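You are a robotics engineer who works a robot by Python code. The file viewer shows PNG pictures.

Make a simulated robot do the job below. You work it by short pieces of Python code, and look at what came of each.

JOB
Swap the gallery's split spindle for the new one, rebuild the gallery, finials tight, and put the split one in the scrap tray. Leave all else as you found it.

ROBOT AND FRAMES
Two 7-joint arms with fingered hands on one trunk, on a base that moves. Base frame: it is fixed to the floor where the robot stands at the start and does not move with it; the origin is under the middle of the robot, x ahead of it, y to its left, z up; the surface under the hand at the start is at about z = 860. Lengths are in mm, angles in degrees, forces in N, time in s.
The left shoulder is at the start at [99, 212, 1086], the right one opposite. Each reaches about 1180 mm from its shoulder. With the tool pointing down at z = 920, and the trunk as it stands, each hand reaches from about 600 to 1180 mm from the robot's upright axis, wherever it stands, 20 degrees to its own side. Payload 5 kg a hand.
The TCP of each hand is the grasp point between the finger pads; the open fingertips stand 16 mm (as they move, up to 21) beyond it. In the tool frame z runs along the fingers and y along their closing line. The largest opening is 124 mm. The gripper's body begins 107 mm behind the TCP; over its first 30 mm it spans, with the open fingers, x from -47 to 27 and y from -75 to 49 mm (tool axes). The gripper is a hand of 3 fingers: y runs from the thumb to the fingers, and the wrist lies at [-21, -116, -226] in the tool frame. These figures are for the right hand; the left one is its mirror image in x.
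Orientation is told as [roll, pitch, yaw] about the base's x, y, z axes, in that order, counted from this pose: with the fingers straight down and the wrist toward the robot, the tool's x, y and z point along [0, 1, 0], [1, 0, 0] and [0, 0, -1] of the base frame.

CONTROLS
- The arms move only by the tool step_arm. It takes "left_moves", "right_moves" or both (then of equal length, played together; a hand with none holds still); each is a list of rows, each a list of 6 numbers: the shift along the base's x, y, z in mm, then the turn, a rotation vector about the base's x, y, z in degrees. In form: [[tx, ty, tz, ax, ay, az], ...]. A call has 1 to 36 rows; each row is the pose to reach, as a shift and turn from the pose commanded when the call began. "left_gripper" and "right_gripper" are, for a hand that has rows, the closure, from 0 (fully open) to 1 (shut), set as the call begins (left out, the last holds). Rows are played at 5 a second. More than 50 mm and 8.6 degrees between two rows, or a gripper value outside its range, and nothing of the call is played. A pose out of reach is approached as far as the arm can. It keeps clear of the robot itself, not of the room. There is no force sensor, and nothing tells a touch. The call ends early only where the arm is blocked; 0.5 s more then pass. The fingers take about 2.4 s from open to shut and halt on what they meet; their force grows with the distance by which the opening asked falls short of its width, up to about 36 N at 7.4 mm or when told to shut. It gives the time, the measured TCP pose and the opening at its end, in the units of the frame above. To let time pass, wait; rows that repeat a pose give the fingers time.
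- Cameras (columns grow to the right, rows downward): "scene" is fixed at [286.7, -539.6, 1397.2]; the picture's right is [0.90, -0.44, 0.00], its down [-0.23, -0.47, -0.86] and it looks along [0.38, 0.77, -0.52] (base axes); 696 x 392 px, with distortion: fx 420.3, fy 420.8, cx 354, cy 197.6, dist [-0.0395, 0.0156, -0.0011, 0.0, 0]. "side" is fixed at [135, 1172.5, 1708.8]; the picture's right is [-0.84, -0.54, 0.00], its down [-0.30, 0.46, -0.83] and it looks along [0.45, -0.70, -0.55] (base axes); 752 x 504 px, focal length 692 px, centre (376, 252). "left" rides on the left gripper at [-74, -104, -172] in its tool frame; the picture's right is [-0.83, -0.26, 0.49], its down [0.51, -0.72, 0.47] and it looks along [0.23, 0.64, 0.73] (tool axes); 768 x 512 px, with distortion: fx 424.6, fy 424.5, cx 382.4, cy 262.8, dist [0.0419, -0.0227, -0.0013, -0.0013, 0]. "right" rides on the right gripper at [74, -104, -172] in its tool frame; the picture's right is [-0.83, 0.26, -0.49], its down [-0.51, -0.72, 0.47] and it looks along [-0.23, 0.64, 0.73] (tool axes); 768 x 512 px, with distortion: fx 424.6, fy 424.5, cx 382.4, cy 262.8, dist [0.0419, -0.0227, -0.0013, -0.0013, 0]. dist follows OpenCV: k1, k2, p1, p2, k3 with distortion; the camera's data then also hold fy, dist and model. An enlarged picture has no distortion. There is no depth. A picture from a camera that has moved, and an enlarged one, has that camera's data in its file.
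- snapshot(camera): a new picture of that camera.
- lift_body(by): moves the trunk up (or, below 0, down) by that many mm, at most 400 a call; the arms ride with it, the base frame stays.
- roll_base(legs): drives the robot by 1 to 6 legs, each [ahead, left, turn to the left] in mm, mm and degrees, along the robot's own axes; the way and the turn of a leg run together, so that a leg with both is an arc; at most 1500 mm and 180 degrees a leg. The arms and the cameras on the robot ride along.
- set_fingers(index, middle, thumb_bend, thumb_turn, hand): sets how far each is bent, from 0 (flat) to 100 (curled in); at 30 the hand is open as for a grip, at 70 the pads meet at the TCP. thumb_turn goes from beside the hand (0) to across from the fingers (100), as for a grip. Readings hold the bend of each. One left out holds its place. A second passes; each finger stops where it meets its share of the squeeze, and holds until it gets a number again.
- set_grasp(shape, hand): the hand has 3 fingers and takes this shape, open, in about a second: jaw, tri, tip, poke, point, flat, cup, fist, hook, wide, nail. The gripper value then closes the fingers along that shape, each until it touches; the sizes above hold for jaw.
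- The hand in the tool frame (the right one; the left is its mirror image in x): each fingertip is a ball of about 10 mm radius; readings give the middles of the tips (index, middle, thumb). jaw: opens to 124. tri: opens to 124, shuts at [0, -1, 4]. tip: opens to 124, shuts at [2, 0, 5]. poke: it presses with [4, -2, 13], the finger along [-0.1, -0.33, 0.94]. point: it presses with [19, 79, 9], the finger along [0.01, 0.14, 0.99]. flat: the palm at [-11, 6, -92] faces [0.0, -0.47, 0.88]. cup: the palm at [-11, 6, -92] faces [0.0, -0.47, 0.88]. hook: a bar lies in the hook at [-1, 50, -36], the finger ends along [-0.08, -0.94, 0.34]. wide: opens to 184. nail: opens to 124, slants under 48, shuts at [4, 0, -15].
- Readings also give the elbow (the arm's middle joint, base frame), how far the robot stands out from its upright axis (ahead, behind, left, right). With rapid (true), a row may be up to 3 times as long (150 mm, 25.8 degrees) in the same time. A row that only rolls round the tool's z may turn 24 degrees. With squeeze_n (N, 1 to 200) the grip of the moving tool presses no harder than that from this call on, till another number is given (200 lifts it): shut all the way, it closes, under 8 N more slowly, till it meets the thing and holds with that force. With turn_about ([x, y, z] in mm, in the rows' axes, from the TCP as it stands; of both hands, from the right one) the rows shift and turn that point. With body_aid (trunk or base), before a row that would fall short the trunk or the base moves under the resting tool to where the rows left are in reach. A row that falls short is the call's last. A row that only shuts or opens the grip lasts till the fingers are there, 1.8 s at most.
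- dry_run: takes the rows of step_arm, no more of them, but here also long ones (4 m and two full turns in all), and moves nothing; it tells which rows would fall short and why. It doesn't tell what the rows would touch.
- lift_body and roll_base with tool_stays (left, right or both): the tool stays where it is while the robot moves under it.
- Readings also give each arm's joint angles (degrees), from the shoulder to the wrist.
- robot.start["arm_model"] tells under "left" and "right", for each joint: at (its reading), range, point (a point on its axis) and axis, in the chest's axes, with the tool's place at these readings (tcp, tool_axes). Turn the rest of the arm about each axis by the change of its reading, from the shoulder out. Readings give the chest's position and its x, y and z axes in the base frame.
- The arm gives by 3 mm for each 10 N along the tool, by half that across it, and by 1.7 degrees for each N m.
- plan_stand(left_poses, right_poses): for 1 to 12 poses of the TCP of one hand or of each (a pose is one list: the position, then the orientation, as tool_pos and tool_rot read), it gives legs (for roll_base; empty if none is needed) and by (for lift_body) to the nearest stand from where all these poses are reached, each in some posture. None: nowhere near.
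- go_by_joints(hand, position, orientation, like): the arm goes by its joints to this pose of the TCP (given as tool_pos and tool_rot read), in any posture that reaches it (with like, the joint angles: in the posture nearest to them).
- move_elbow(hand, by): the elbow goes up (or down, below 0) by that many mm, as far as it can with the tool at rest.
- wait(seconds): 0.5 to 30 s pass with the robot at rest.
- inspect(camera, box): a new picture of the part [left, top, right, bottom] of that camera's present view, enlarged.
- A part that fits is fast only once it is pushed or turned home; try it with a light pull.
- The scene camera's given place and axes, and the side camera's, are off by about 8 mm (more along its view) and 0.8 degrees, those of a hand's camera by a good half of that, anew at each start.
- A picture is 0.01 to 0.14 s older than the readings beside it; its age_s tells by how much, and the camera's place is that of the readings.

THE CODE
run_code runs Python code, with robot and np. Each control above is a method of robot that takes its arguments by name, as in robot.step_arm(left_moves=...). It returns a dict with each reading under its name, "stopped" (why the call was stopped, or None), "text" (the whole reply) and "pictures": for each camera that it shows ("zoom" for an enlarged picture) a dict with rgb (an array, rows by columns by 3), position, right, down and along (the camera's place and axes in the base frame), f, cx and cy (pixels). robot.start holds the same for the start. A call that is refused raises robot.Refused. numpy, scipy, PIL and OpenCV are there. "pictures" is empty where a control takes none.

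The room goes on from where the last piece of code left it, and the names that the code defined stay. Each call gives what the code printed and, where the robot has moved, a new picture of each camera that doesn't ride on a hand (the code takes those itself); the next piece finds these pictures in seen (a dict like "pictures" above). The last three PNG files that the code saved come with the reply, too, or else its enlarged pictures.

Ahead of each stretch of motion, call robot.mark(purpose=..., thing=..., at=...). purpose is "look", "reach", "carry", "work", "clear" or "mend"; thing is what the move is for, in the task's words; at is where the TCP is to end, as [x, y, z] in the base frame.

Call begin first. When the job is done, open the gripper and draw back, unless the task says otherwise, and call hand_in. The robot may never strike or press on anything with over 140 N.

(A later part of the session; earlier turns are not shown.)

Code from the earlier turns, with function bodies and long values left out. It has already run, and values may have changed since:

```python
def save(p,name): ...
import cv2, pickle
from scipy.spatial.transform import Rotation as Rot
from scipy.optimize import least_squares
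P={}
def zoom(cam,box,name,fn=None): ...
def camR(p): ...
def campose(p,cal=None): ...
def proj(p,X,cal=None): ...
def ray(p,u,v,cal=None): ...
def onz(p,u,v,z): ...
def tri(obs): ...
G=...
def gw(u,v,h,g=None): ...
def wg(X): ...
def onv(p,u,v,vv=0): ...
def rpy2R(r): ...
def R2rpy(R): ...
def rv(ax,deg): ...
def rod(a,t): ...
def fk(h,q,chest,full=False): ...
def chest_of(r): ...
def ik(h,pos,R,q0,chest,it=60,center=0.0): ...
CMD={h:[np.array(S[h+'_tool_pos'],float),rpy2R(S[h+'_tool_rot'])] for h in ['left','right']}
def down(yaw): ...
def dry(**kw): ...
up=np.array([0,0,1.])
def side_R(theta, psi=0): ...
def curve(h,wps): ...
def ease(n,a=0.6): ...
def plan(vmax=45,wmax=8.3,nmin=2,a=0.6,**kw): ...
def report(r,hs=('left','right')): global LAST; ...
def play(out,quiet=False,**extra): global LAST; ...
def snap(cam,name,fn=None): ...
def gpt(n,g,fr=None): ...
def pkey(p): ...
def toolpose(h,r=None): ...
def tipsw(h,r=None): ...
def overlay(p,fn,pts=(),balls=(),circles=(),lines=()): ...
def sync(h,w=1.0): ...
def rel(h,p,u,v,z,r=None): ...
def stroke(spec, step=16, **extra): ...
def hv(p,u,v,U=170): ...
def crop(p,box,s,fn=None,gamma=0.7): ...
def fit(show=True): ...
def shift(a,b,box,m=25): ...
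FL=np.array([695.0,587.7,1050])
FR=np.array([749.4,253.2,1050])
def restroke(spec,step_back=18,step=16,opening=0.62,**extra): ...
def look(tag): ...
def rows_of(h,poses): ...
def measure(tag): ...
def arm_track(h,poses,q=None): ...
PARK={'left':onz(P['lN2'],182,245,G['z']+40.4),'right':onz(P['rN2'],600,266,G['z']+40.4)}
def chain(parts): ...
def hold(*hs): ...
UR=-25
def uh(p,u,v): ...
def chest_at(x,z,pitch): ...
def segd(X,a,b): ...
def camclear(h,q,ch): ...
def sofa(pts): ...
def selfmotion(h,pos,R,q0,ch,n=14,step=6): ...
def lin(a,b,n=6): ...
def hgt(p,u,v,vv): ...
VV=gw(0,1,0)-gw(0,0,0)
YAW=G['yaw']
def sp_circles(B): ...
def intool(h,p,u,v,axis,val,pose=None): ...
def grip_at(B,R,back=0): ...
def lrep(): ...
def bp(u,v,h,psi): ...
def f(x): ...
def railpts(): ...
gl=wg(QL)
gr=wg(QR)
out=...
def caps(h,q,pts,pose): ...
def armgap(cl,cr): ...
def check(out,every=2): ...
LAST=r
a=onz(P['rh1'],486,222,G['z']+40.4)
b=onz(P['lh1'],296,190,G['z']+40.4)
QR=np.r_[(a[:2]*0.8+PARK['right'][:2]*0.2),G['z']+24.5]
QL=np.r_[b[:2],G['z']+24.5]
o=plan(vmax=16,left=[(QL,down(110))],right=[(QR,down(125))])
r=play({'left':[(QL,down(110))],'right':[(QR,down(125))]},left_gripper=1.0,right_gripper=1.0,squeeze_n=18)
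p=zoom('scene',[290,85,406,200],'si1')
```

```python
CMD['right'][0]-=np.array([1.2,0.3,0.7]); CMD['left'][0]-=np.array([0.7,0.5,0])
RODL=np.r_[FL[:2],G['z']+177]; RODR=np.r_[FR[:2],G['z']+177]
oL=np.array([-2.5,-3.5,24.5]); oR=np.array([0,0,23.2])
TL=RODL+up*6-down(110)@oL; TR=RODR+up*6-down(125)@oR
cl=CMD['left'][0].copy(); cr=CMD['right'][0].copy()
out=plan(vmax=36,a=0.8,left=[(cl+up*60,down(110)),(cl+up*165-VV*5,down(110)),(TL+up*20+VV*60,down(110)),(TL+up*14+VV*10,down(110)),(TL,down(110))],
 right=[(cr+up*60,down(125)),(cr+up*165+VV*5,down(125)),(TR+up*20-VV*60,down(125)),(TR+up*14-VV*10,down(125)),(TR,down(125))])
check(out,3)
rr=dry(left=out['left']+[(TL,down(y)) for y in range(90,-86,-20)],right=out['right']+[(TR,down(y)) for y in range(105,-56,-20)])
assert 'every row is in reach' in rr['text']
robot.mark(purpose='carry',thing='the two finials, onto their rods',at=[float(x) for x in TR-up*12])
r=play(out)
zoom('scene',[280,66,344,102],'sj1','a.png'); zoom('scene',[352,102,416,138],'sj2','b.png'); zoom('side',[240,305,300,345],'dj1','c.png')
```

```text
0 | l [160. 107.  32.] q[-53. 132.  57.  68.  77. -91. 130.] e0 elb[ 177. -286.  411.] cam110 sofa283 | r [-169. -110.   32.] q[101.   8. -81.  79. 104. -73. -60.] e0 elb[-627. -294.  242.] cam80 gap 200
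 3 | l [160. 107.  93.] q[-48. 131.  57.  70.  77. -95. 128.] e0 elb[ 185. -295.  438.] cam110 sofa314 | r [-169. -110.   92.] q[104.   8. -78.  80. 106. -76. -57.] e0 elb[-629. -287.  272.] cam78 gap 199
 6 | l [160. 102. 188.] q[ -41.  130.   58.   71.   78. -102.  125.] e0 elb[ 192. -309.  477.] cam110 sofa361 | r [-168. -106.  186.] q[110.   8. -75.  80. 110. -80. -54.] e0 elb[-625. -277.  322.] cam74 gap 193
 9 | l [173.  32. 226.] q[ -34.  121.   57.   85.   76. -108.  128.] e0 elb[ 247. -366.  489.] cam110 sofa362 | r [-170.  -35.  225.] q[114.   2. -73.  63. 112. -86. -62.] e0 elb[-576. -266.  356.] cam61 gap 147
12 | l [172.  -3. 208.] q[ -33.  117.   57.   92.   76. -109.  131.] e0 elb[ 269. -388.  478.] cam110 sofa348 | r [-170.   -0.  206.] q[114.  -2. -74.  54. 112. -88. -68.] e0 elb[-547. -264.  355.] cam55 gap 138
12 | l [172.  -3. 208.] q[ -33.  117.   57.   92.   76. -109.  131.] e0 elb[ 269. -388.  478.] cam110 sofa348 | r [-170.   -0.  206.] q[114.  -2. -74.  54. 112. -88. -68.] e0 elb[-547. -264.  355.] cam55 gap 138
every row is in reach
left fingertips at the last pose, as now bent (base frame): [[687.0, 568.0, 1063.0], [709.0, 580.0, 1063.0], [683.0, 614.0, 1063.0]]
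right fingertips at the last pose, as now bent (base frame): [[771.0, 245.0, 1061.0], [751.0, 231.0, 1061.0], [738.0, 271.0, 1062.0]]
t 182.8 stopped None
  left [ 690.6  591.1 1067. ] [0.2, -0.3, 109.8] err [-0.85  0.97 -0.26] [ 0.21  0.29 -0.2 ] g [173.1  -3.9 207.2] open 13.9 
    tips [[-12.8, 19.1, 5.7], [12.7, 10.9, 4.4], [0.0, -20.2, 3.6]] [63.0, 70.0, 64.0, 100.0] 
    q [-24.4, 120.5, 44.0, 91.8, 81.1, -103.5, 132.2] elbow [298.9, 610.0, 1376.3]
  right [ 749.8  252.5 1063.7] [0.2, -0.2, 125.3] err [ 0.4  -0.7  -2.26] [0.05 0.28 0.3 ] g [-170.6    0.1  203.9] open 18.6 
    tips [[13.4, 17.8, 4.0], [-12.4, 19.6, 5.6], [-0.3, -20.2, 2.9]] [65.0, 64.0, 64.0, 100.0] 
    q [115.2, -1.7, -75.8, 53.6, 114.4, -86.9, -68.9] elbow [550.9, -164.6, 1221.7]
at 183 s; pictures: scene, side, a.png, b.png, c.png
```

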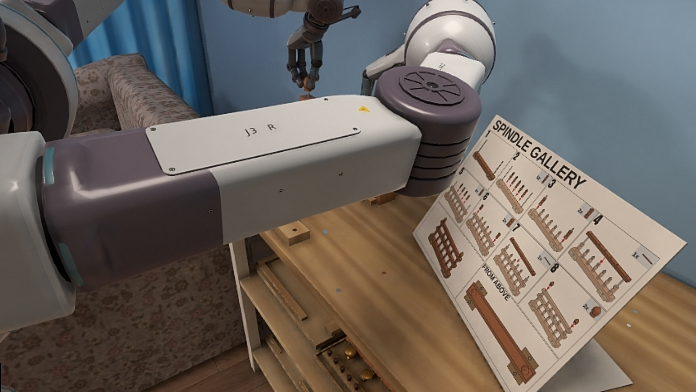

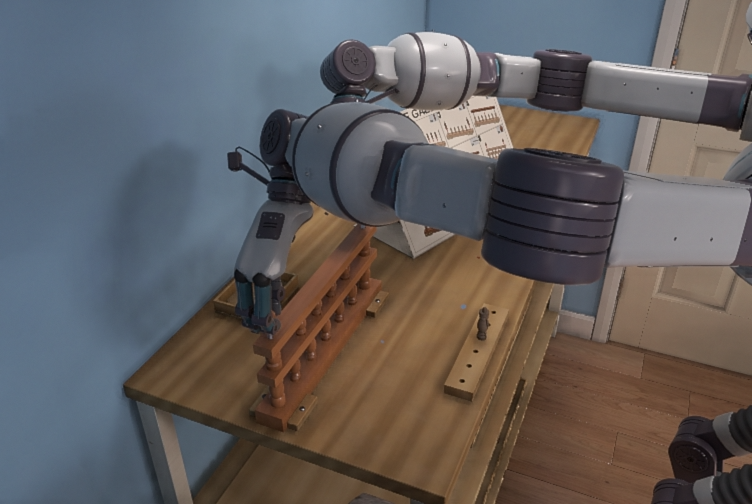

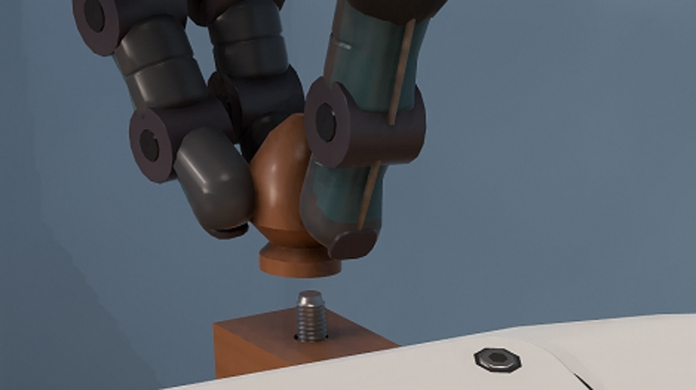

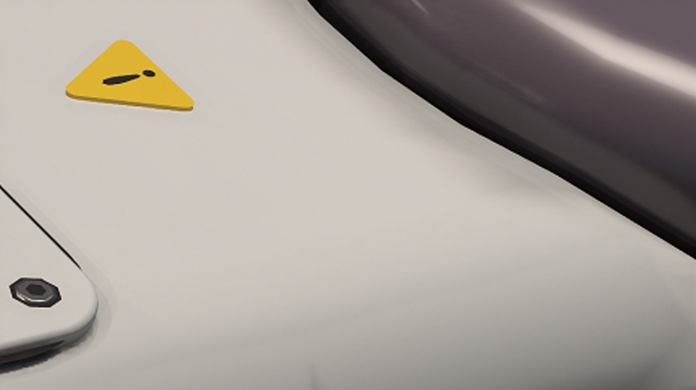

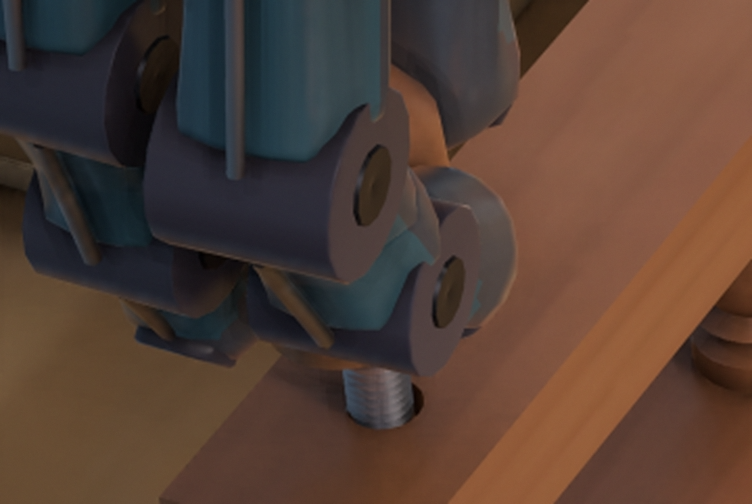

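```python
def fin_circles(B): return [(B+up*h,r) for h,r in [(0,10.5),(14,14),(26,14),(40.4,2)]]
p=zoom('left',[340,265,490,415],'lj1'); overlay(p,'a.png',circles=fin_circles(RODL+up*6)[::3],pts=railpts()+[gpt(n,G) for n in ['top L tb','top L bb','mid L tb']])
p=zoom('right',[280,265,430,415],'rj1'); overlay(p,'b.png',circles=fin_circles(RODR+up*4)[::3],pts=railpts())
p=zoom('side',[335,195,395,245],'dj2'); overlay(p,'c.png',circles=fin_circles(RODR+up*4)[::3],pts=railpts())
```

```text
at 183 s; pictures: a.png, b.png, c.png
```

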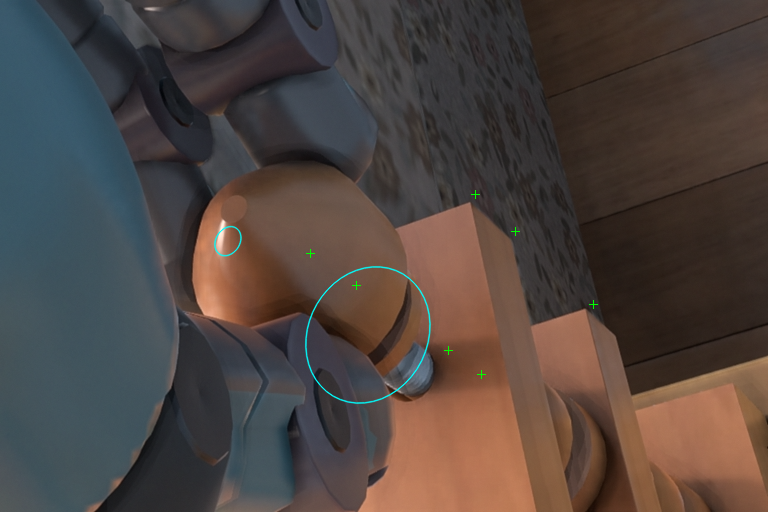

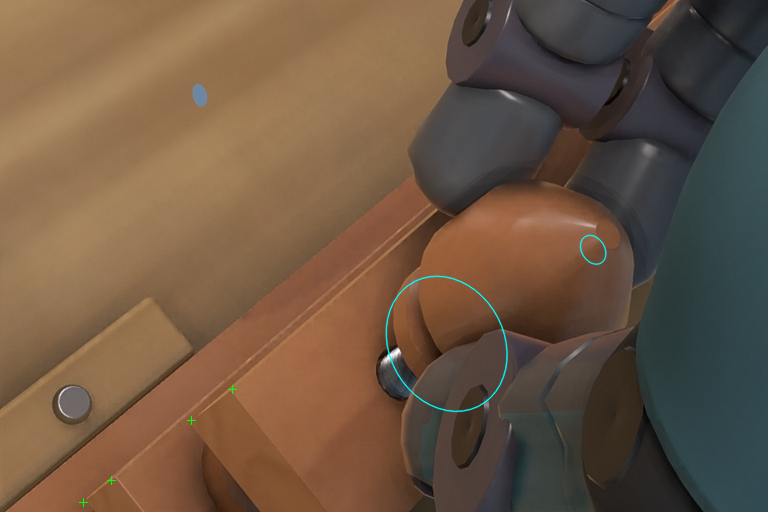

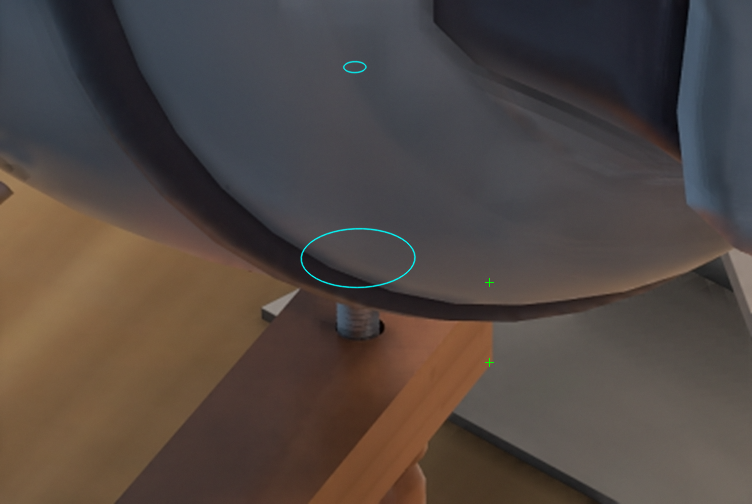

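```python
TT=np.linspace(0,2*np.pi,120,endpoint=False)[:,None]
def ring(B,a,h,r):
    e1=np.cross(a,[0,1,0]); e1/=np.linalg.norm(e1); e2=np.cross(a,e1); return B+a*h+r*(np.cos(TT)*e1+np.sin(TT)*e2)
FP=[(14,14),(26,14),(36,7.8),(40.4,2)]
def hulld(pts,q):
    hull=cv2.convexHull(pts.astype(np.float32)*50); return cv2.pointPolygonTest(hull,(float(q[0])*50,float(q[1])*50),True)/50
def fitfin(obs,B0,prior_z=None,tilt_s=0.08,offs={}):
    def f(x):
        a=np.array([x[3]/40,x[4]/40,1]); a/=np.linalg.norm(a); r=[]
        for n,kind,qs in obs:
            o=np.array(offs.get(n,(0,0)))
            if kind=='tip': r+=list(proj(P[n],x[:3]+a*40.4)[0]+o-qs[0]); continue
            prof={'body':FP,'foot':[(0,10.8),(4.5,10.8)],'rim':[(14,14)]}[kind]
            pts=proj(P[n],np.vstack([ring(x[:3],a,h,rr) for h,rr in prof]))+o
            r+=[hulld(pts,q) for q in qs]
        r=[v/1.5 for v in r]+[x[3]/40/tilt_s,x[4]/40/tilt_s]
        if prior_z: r.append((x[2]-prior_z[0])/prior_z[1])
        return np.array(r)
    x0=np.r_[B0,0,0]; s=least_squares(lambda d:f(x0+d),np.zeros(5),jac=lambda d:np.array([(f(x0+d+e*0.1)-f(x0+d-e*0.1))/0.2 for e in np.eye(5)]).T)
    x=x0+s.x; a=np.array([x[3]/40,x[4]/40,1]); a/=np.linalg.norm(a)
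    print('res',s.fun.round(1),'sd',np.sqrt(np.diag(np.linalg.inv(s.jac.T@s.jac))).round(2)); return x[:3],a
def showfin(n,B,a,fn,o=(0,0)):
    p=dict(P[n]); p['cx']+=o[0]; p['cy']+=o[1]
    overlay(p,fn,lines=[ring(B,a,h,r) for h,r in [(0,10.8),(14,14),(26,14),(40.4,2)]])
print('rod top in scene',proj(P['sj1'],RODL),'seen (310,294); rod foot left cam',proj(P['lj1'],RODL-up*11.5),' right cam',proj(P['rj1'],RODR-up*11.5),'scrR',proj(P['rj1'],gpt('scrR',G)),'spot',proj(P['rj1'],gpt('spot1',G)))
print('base corner left cam',proj(P['lj1'],gpt('base L tb',G)),'seen (733,384)')
crop(P['lj1'],(170,140,470,440),3,'a.png',0.8); crop(P['rj1'],(360,150,660,450),3,'b.png',0.8); crop(P['sj1'],(220,95,400,355),4,'c.png',0.7)
```

```text
rod top in scene [[311.1  294.38]] seen (310,294); rod foot left cam [[415.32 365.75]]  right cam [[401.27 371.18]] scrR [[ 69.91 399.55]] spot [[196.4   90.14]]
base corner left cam [[735.97 377.28]] seen (733,384)
at 183 s; pictures: a.png, b.png, c.png
```

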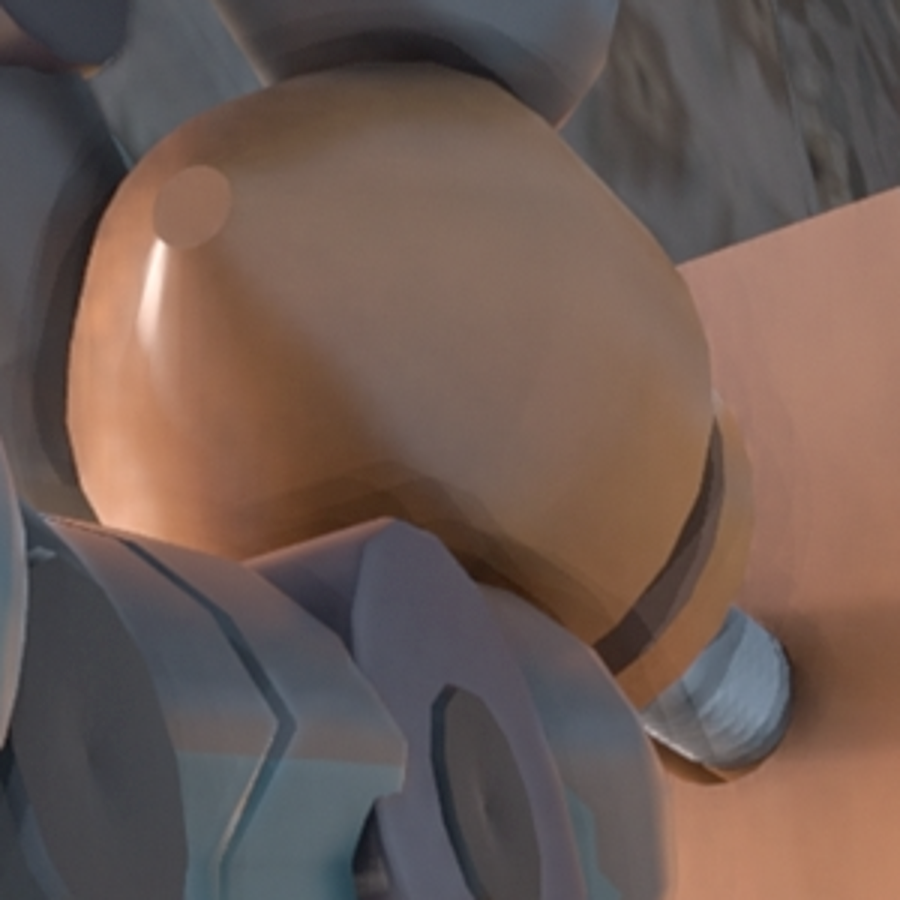

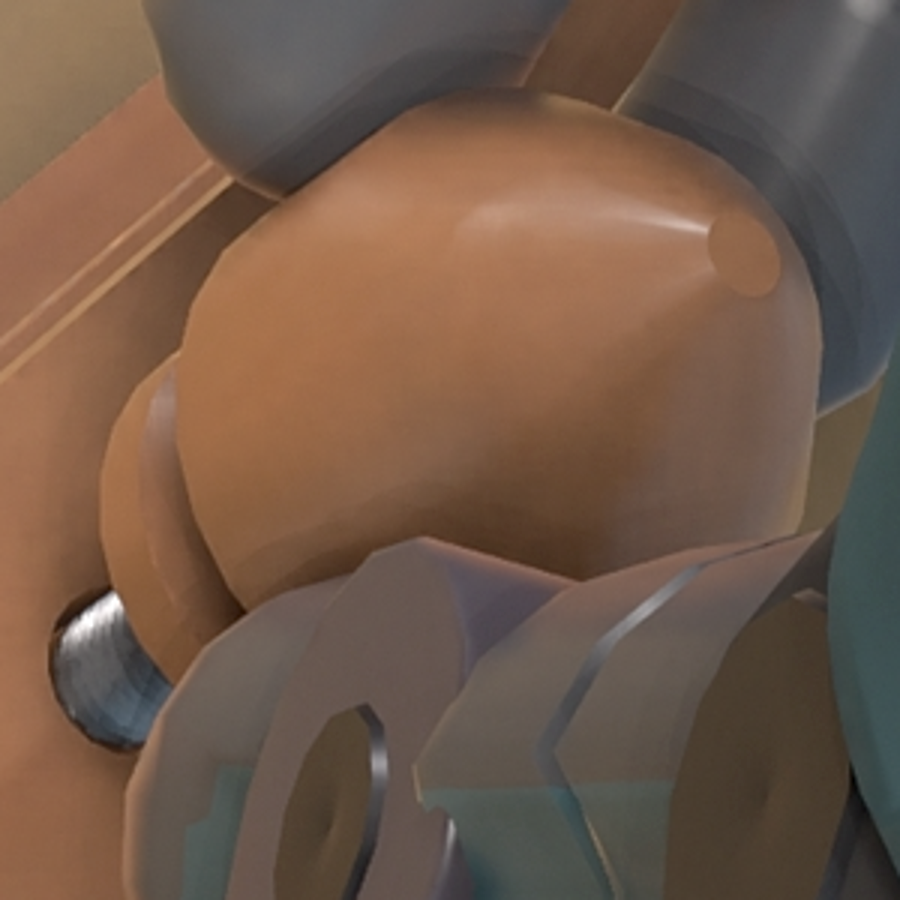

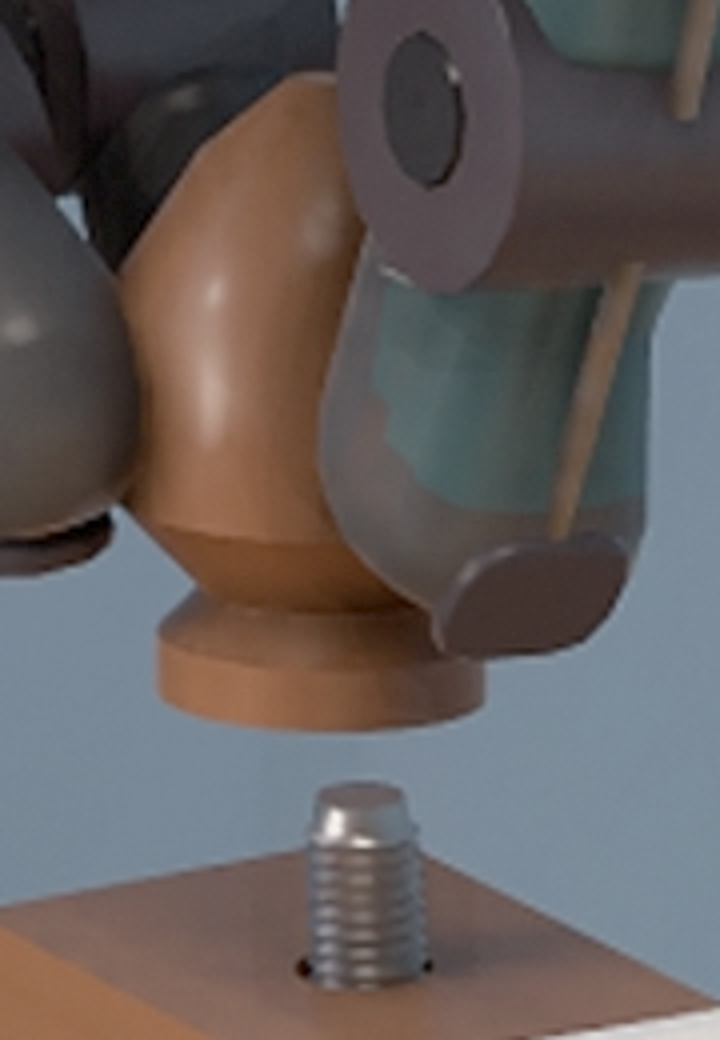

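```python
def cv(qs,o,s): return [(o[0]+(x+0.5)/s-0.5,o[1]+(y+0.5)/s-0.5) for x,y in qs]
L=lambda qs:cv(qs,(170,140),3); Rr=lambda qs:cv(qs,(360,150),3); Sc=lambda qs:cv(qs,(220,95),4)
offs={'lj1':np.array(L([(720,695)])[0])-proj(P['lj1'],RODL-up*11.5)[0],'rj1':np.array(Rr([(125,668)])[0])-proj(P['rj1'],RODR-up*11.5)[0]+[0.5,1],'sj1':np.array(Sc([(361,795)])[0])-proj(P['sj1'],RODL)[0]}; print(offs)
oL_=[('lj1','tip',L([(192,207)])),('lj1','body',L([(68,420),(80,300),(120,185),(190,120),(330,68),(435,63),(560,132),(640,225),(682,272),(709,350),(712,420),(695,505),(655,580),(598,643),(100,520)])),('lj1','foot',L([(730,415),(750,470),(752,540),(735,600),(690,665),(645,708)])),
('sj1','tip',Sc([(315,80)])),('sj1','foot',Sc([(157,650),(160,692),(200,717),(320,731),(440,720),(484,695)])),('sj1','body',Sc([(120,272),(200,150)])),('sj1','rim',Sc([(150,522),(230,538),(320,542)]))]
BL,aL=fitfin(oL_,RODL+up*6,offs=offs); print('left base-rod',BL-RODL,'axis',aL,np.degrees(np.arccos(aL[2])))
oR_=[('rj1','tip',Rr([(744,253)])),('rj1','body',Rr([(222,255),(185,330),(177,420),(195,520),(240,605),(285,198),(410,110),(470,90),(560,94),(620,115),(710,150),(775,210),(818,310),(815,420),(800,525)])),('rj1','foot',Rr([(140,382),(108,440),(100,510),(112,590),(135,640),(172,685)]))]
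BR,aR=fitfin(oR_,RODR+up*4,prior_z=(RODR[2]+4.3,0.8),offs=offs); print('right base-rod',BR-RODR,'axis',aR,np.degrees(np.arccos(aR[2])))
showfin('lj1',BL,aL,'a.png',offs['lj1']); showfin('rj1',BR,aR,'b.png',offs['rj1']); showfin('sj1',BL,aL,'c.png',offs['sj1'])
```

```text
{'lj1': array([-5.66,  5.58]), 'rj1': array([0.56, 2.15]), 'sj1': array([-1.22, -1.  ])}
res [ 0.4  0.7 -1.2 -0.8  0.2  0.6 -0.9 -0.9 -0.7  0.6 -0.4 -0.4 -0.5 -1.3 -1.3 -1.4 -0.4  0.3  0.4  0.3  0.2  0.6 -0.3  1.  -0.  -0.3  0.2  1.   1.4  1.7  0.4
 -0.2  0.4 -1.6 -1.4 -0.9  0.7  0.5] sd [0.12 0.17 0.14 0.2  0.29]
left base-rod [-1.06  3.66  5.52] axis [0.06 0.04 1.  ] 3.966423674141521
res [-1.   0.9  0.2 -0.1 -0.  -0.9 -0.8  0.1  0.3  0.  -0.9 -0.4  0.3  0.8  0.8 -0.3 -1.  -0.5 -0.1  0.6 -0.  -0.2  0.2  0.1  0.3  0.9] sd [0.16 0.36 0.54 0.27 0.34]
right base-rod [-1.28  1.7   5.04] axis [0.01 0.02 1.  ] 1.3347952251829482
at 183 s; pictures: a.png, b.png, c.png
```

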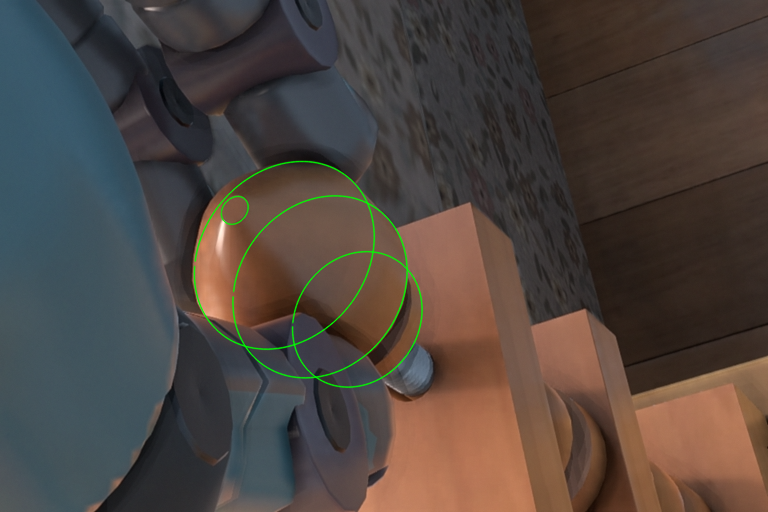

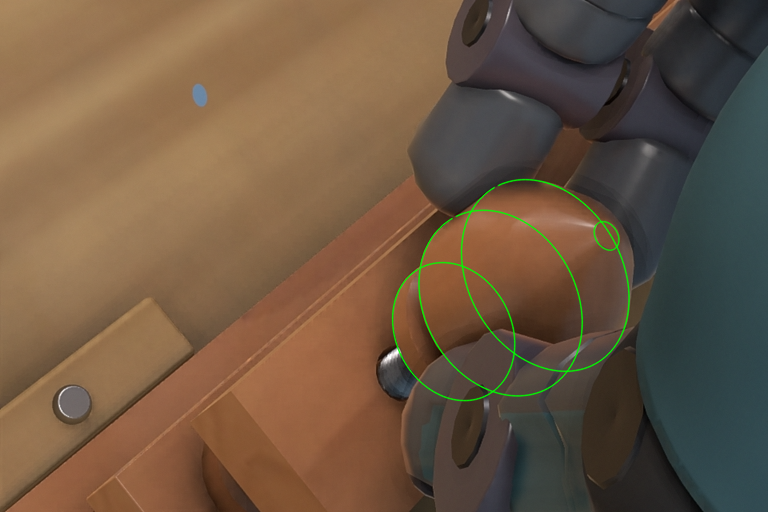

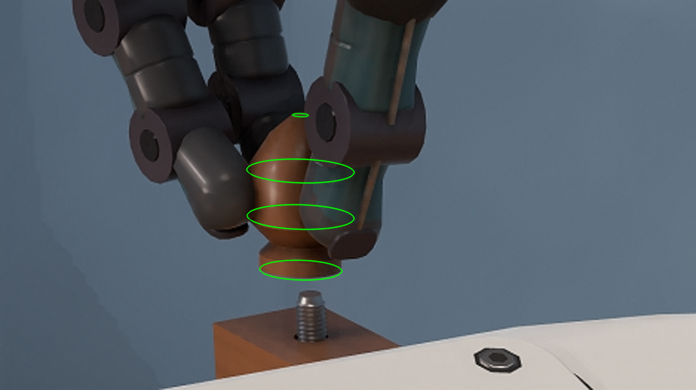

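```python
def straighten(h,B,a,target):
    ax=np.cross(a,up); Q=Rot.from_rotvec(ax/np.linalg.norm(ax)*np.arccos(a[2])).as_matrix()
    return target-Q@(B-CMD[h][0]),Q@CMD[h][1]
pL,RL_=straighten('left',BL,aL,RODL); pR,RR_=straighten('right',BR,aR,RODR)
o=plan(vmax=2.5,left=[(pL+up*2.5,RL_),(pL-up*2.5,RL_)],right=[(pR+up*2.5,RR_),(pR-up*2.5,RR_)])
r=play(o)
zoom('scene',[280,66,344,102],'sk1','a.png')
p=zoom('left',[340,265,490,415],'lk1','b.png')
p=zoom('right',[280,265,430,415],'rk1','c.png')
print('in-hand shift',shift('lj1','lk1',(200,180,300,260)),shift('rj1','rk1',(540,200,630,280)))
```

```text
t 185.3 stopped None
  left [ 691.4  584.2 1061.9] [-3.6, -0.9, 109.8] err [ 0.35 -1.37  2.91] [-0.02  0.29 -0.22] g [166.2  -4.2 202.1] open 13.7 
    tips [[-13.0, 18.7, 5.0], [12.7, 9.9, 3.9], [-1.3, -21.1, 4.2]] [64.0, 70.0, 63.0, 100.0] 
    q [-24.1, 119.8, 43.5, 95.0, 78.6, -102.3, 136.6] elbow [294.3, 616.6, 1371.2]
  right [ 752.2  250.3 1058.9] [-1.3, -1.0, 125.2] err [ 1.78 -0.7   0.5 ] [0.39 0.14 0.19] g [-173.2    2.1  199.1] open 19.0 
    tips [[13.4, 17.8, 4.0], [-13.0, 19.0, 6.3], [-0.3, -20.2, 2.9]] [65.0, 64.0, 64.0, 100.0] 
    q [114.3, -0.8, -75.3, 54.9, 113.8, -85.6, -69.6] elbow [551.5, -168.1, 1210.6]
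in-hand shift (-0.9, 0.5, 0.94) (0.1, -0.2, 0.99)
at 185 s; pictures: scene, side, a.png, b.png, c.png
```

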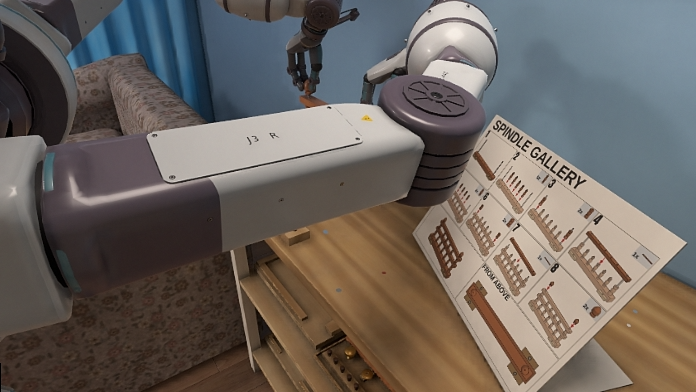

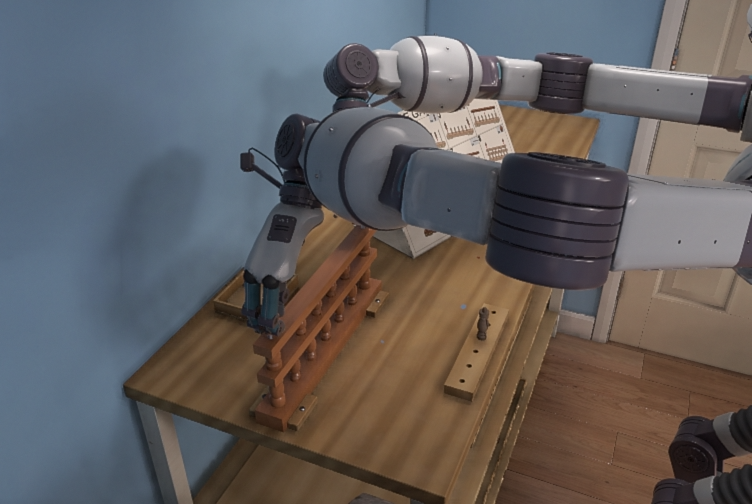

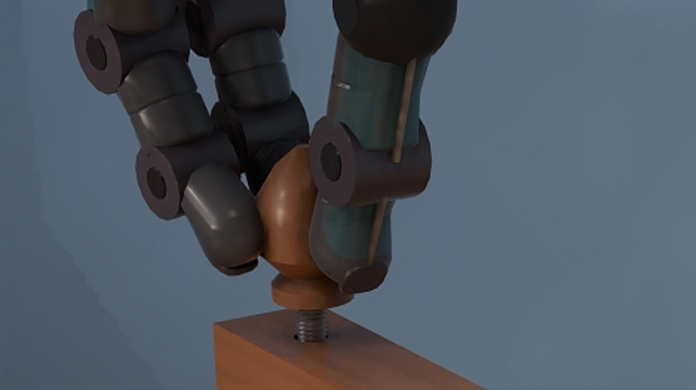

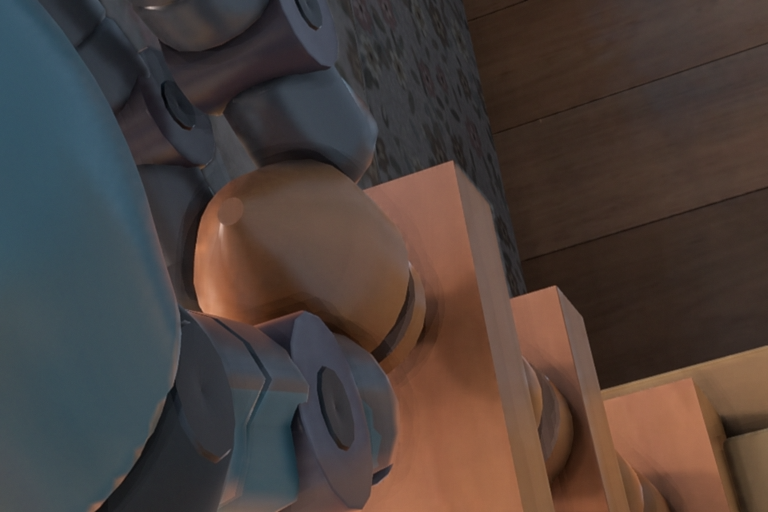

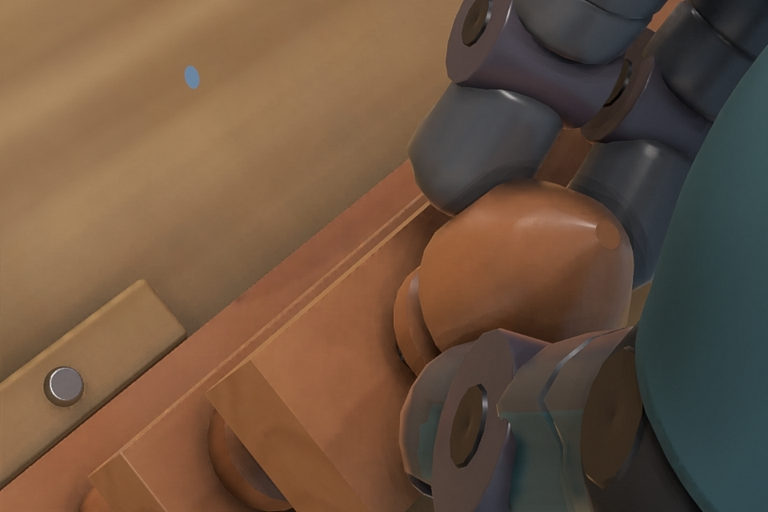

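```python
o=plan(vmax=2,left=[(pL-up*7.2,RL_)],right=[(pR-up*7.2,RR_)])
r=play(o)
zoom('scene',[280,72,344,108],'sl1','a.png')
p=zoom('left',[340,265,490,415],'ll1')
p=zoom('right',[280,265,430,415],'rl1','b.png')
zoom('side',[335,195,395,245],'dl2','c.png')
print('in-hand shift',shift('lj1','ll1',(200,180,300,260)),shift('rj1','rl1',(540,200,630,280)))
print('L foot vs sG1 (2.7 mm gap)',shift('sG1','sl1',(272,240,330,278),45))
```

```text
t 187.1 stopped None
  left [ 691.3  584.  1061.5] [-3.9, -0.9, 109.8] err [ 0.25 -1.57  7.21] [ 0.09  0.01 -0.23] g [166.   -4.4 201.7] open 13.7 
    tips [[-13.0, 18.7, 5.0], [12.7, 9.9, 3.9], [-1.3, -21.1, 4.2]] [64.0, 70.0, 63.0, 100.0] 
    q [-24.1, 119.8, 43.4, 95.2, 78.4, -102.0, 136.8] elbow [294.0, 616.9, 1372.1]
  right [ 750.5  251.6 1053.2] [-1.3, -1.0, 125.2] err [ 0.08  0.6  -0.5 ] [0.39 0.14 0.19] g [-171.6    0.6  193.4] open 19.0 
    tips [[13.4, 17.8, 4.0], [-13.0, 19.0, 6.3], [-0.3, -20.2, 2.9]] [65.0, 64.0, 64.0, 100.0] 
    q [113.9, -0.8, -75.3, 54.9, 113.5, -85.4, -69.7] elbow [550.8, -170.2, 1210.0]
in-hand shift (-0.8, -0.1, 0.94) (-0.8, -1.2, 0.99)
L foot vs sG1 (2.7 mm gap) (-0.4, -27.5, 0.66)
at 187 s; pictures: scene, side, a.png, b.png, c.png
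```

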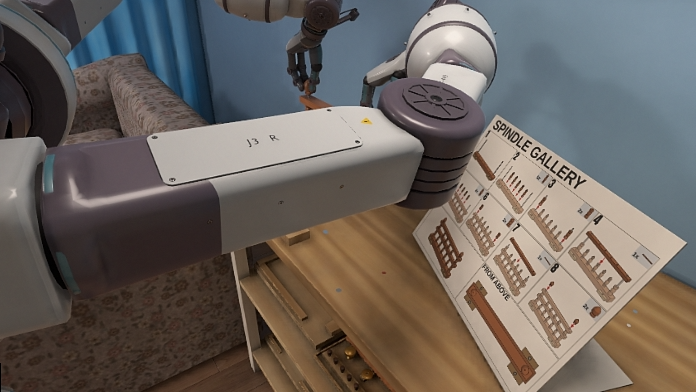

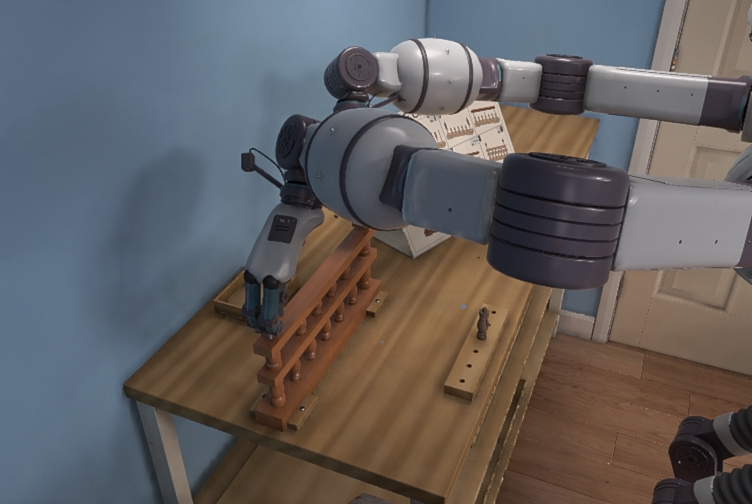

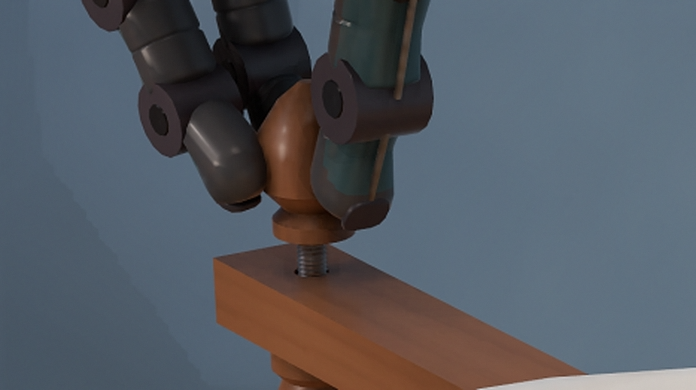

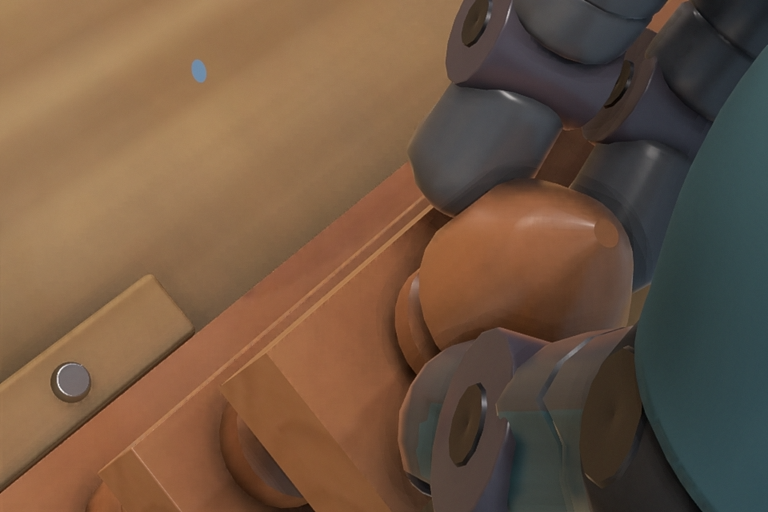

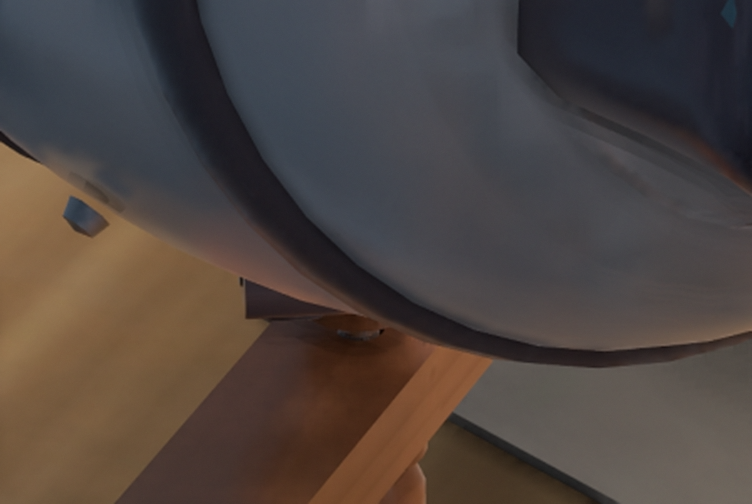

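```python
s1=shift('lj1','ll1',(430,185,500,250),70); s2=shift('lj1','ll1',(555,295,620,350),70); print(s1,s2)
n='top L tb'; c_old=np.array([471,203]); off_old=c_old-proj(P['lj1'],gpt(n,G))[0]; off_new=c_old+s1[:2]-proj(P['ll1'],gpt(n,G))[0]; print(off_old,off_new)
crop(P['ll1'],(170,140,470,440),3,'a.png',0.8); crop(P['sl1'],(220,60,400,320),4,'b.png',0.7)
p=zoom('side',[240,305,300,345],'dl1'); crop(p,(0,0,752,504),1,'c.png',0.7)
```

```text
(-21.7, -41.6, 0.95) (-38.2, -21.4, 0.95)
[-4.25  9.43] [4.   3.18]
at 187 s; pictures: a.png, b.png, c.png
```

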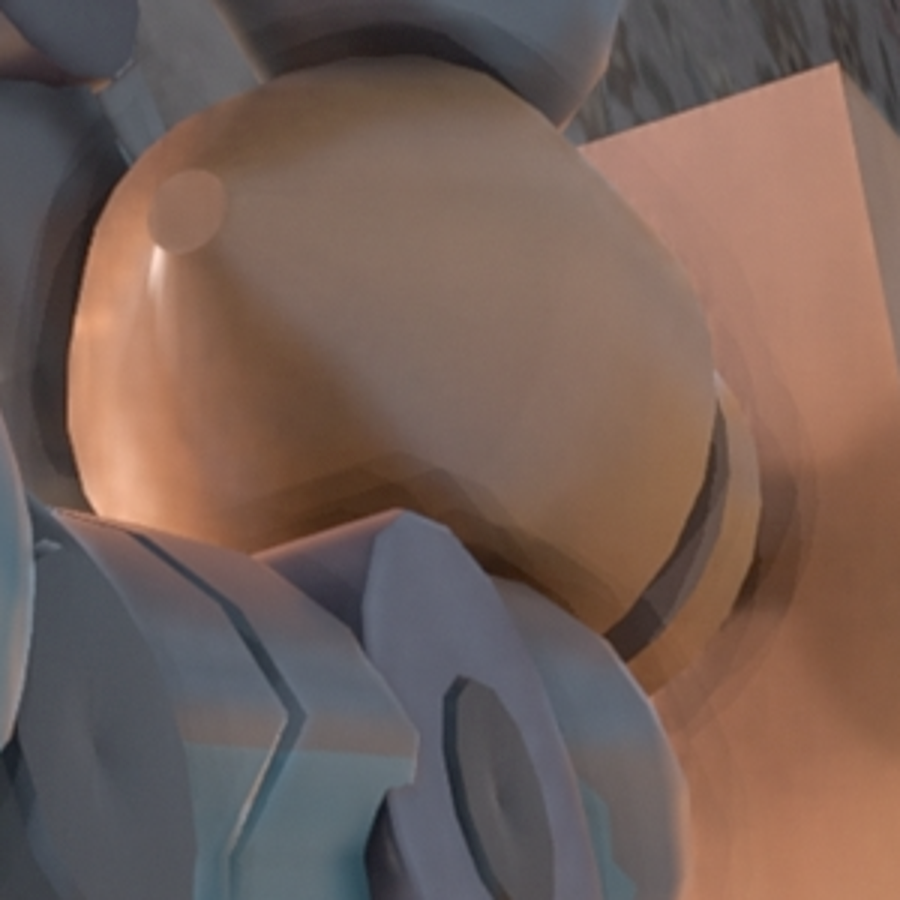

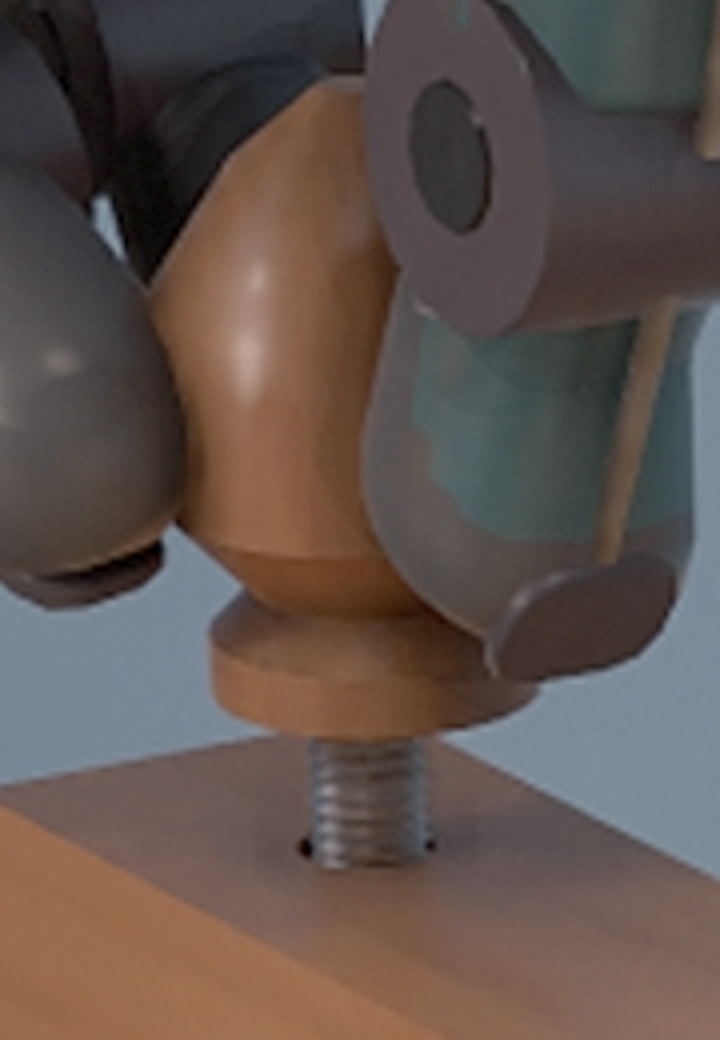

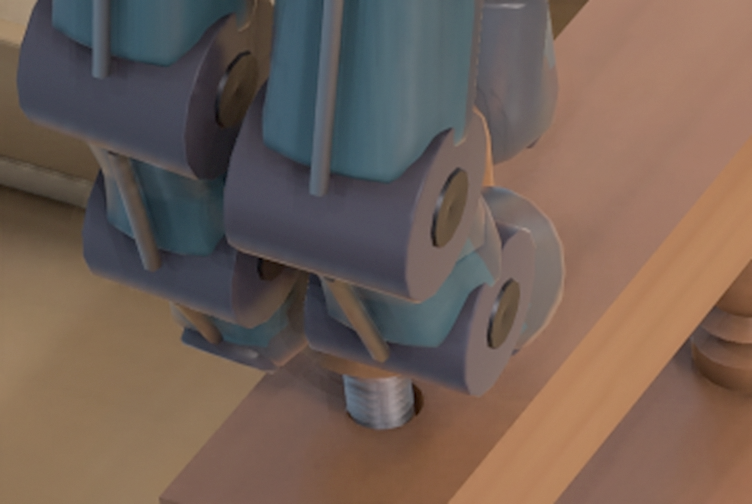

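```python
Sc2=lambda qs:cv(qs,(220,60),4)
offs2={'ll1':off_new+offs['lj1']-off_old,'sl1':offs['sj1'],'dl1':np.array([380,407])-proj(P['dl1'],RODL-up*11.5)[0]}; print(offs2)
ob=[('ll1','tip',L([(187,211)])),('ll1','body',L([(67,420),(80,290),(118,182),(185,118),(330,63),(440,58),(565,132),(640,215),(690,275),(714,350),(716,415),(700,495),(660,572),(606,636),(98,510)])),('ll1','foot',L([(735,395),(757,455),(760,520),(742,585),(700,650),(655,692)])),
('sl1','tip',Sc2([(347,83)])),('sl1','foot',Sc2([(209,645),(213,700),(260,728),(370,740),(480,724),(538,690)])),('sl1','body',Sc2([(150,290),(230,160)])),('sl1','rim',Sc2([(200,542),(280,557),(370,558)])),('dl1','foot',[(312,356),(340,371),(375,377),(405,375)])]
BL2,aL2=fitfin(ob,RODL-up,offs=offs2); print('left base-rod',BL2-RODL,'axis',aL2,np.degrees(np.arccos(aL2[2])))
showfin('ll1',BL2,aL2,'a.png',offs2['ll1']); showfin('dl1',BL2,aL2,'b.png',offs2['dl1']); showfin('sl1',BL2,aL2,'c.png',offs2['sl1'])
```

```text
{'ll1': array([ 2.6 , -0.67]), 'sl1': array([-1.22, -1.  ]), 'dl1': array([-2.96,  5.95])}
res [ 0.2  0.9 -1.  -0.3  0.1 -0.  -1.1 -1.4 -1.3  0.1 -0.8 -0.9 -1.  -1.3 -1.  -1.2  0.7 -1.1 -0.3 -0.   0.5  1.1  1.1  1.4 -0.8 -1.6 -1.6 -0.6 -0.   0.7  1.5
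 -0.7  0.1 -3.3 -2.8 -2.1  3.3  2.   0.6 -0.7 -0.1 -0.2] sd [0.11 0.14 0.09 0.21 0.27]
left base-rod [ 0.68 -2.69 -0.05] axis [-0.01 -0.01  1.  ] 1.001566010352477
at 187 s; pictures: a.png, b.png, c.png
```

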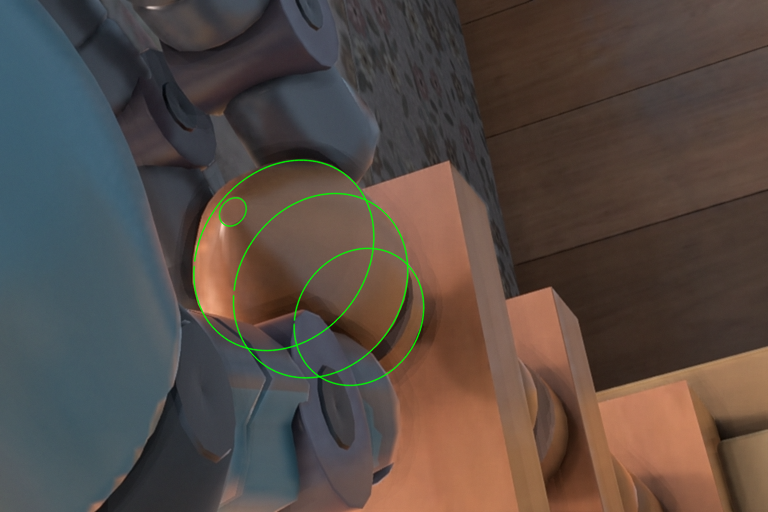

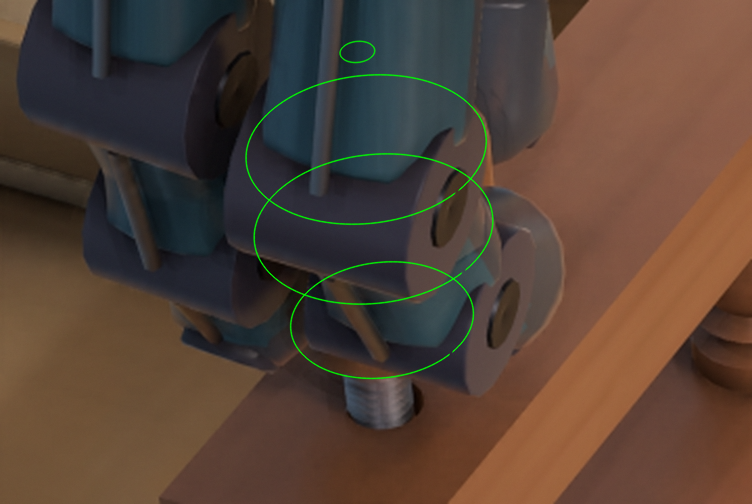

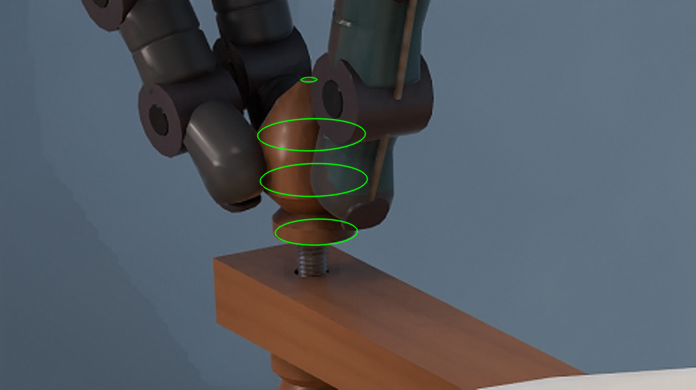

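```python
robot.mark(purpose='mend',thing='the left finial, onto its rod',at=[float(x) for x in pL-up*7])
d=np.array([-0.1,2.2,0])
r=play({'left':[(pL-up*2.5,RL_),(pL+up*1.0,RL_),(pL+up*1.2+d,RL_)]})
zoom('scene',[280,72,344,108],'sm1','a.png'); zoom('left',[340,265,490,415],'lm1'); zoom('side',[240,305,300,345],'dm1','b.png')
def fin_rel(ref,cur,B,nm='top L tb',box=(420,140,480,200),c=None):
    # how far the hand has moved against the rail between two pictures: from the corner's shift, at known height change
    s=shift(ref,cur,box,70); return s
sc=shift('sl1','sm1',(268,205,320,243)); sd_=shift('dl1','dm1',(300,270,520,370)); sl_=shift('ll1','lm1',(415,145,480,205),50); print(sc,sd_,sl_,'in hand',shift('ll1','lm1',(200,180,300,260)))
def jac(n,X): return np.array([(proj(P[n],X+e)[0]-proj(P[n],X)[0]) for e in np.eye(3)]).T
A=np.vstack([jac('sl1',BL2),jac('dl1',BL2+up*15),-jac('ll1',gpt('top L tb',G))]); b=np.r_[sc[:2],sd_[:2],sl_[:2]]
mv=np.linalg.lstsq(A,b,rcond=None)[0]; print('moved',mv,'res',A@mv-b,'now off',np.array([0.1,-2.5,0])+mv)
```

```text
t 188.6 stopped None
  left [ 690.7  588.1 1062.7] [-3.6, -0.9, 109.8] err [-0.25  0.33  0.01] [-0.02  0.29 -0.22] g [170.1  -4.3 202.9] open 14.5 
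    tips [[-13.4, 19.4, 5.0], [12.5, 11.9, 5.3], [-1.7, -21.2, 3.4]] [64.0, 69.0, 63.0, 100.0] 
    q [-23.8, 119.7, 43.3, 94.9, 78.5, -102.2, 136.3] elbow [291.9, 615.7, 1373.4]
(-4.2, -7.6, 0.99) (-19.1, 11.2, 0.98) (7.8, 21.5, 0.98) in hand (-1.8, 0.7, 0.98)
moved [-0.46  3.7   1.13] res [-2.6  -0.25  1.03 -0.41 -2.45  0.74] now off [-0.36  1.2   1.13]
at 189 s; pictures: scene, side, a.png, b.png
```

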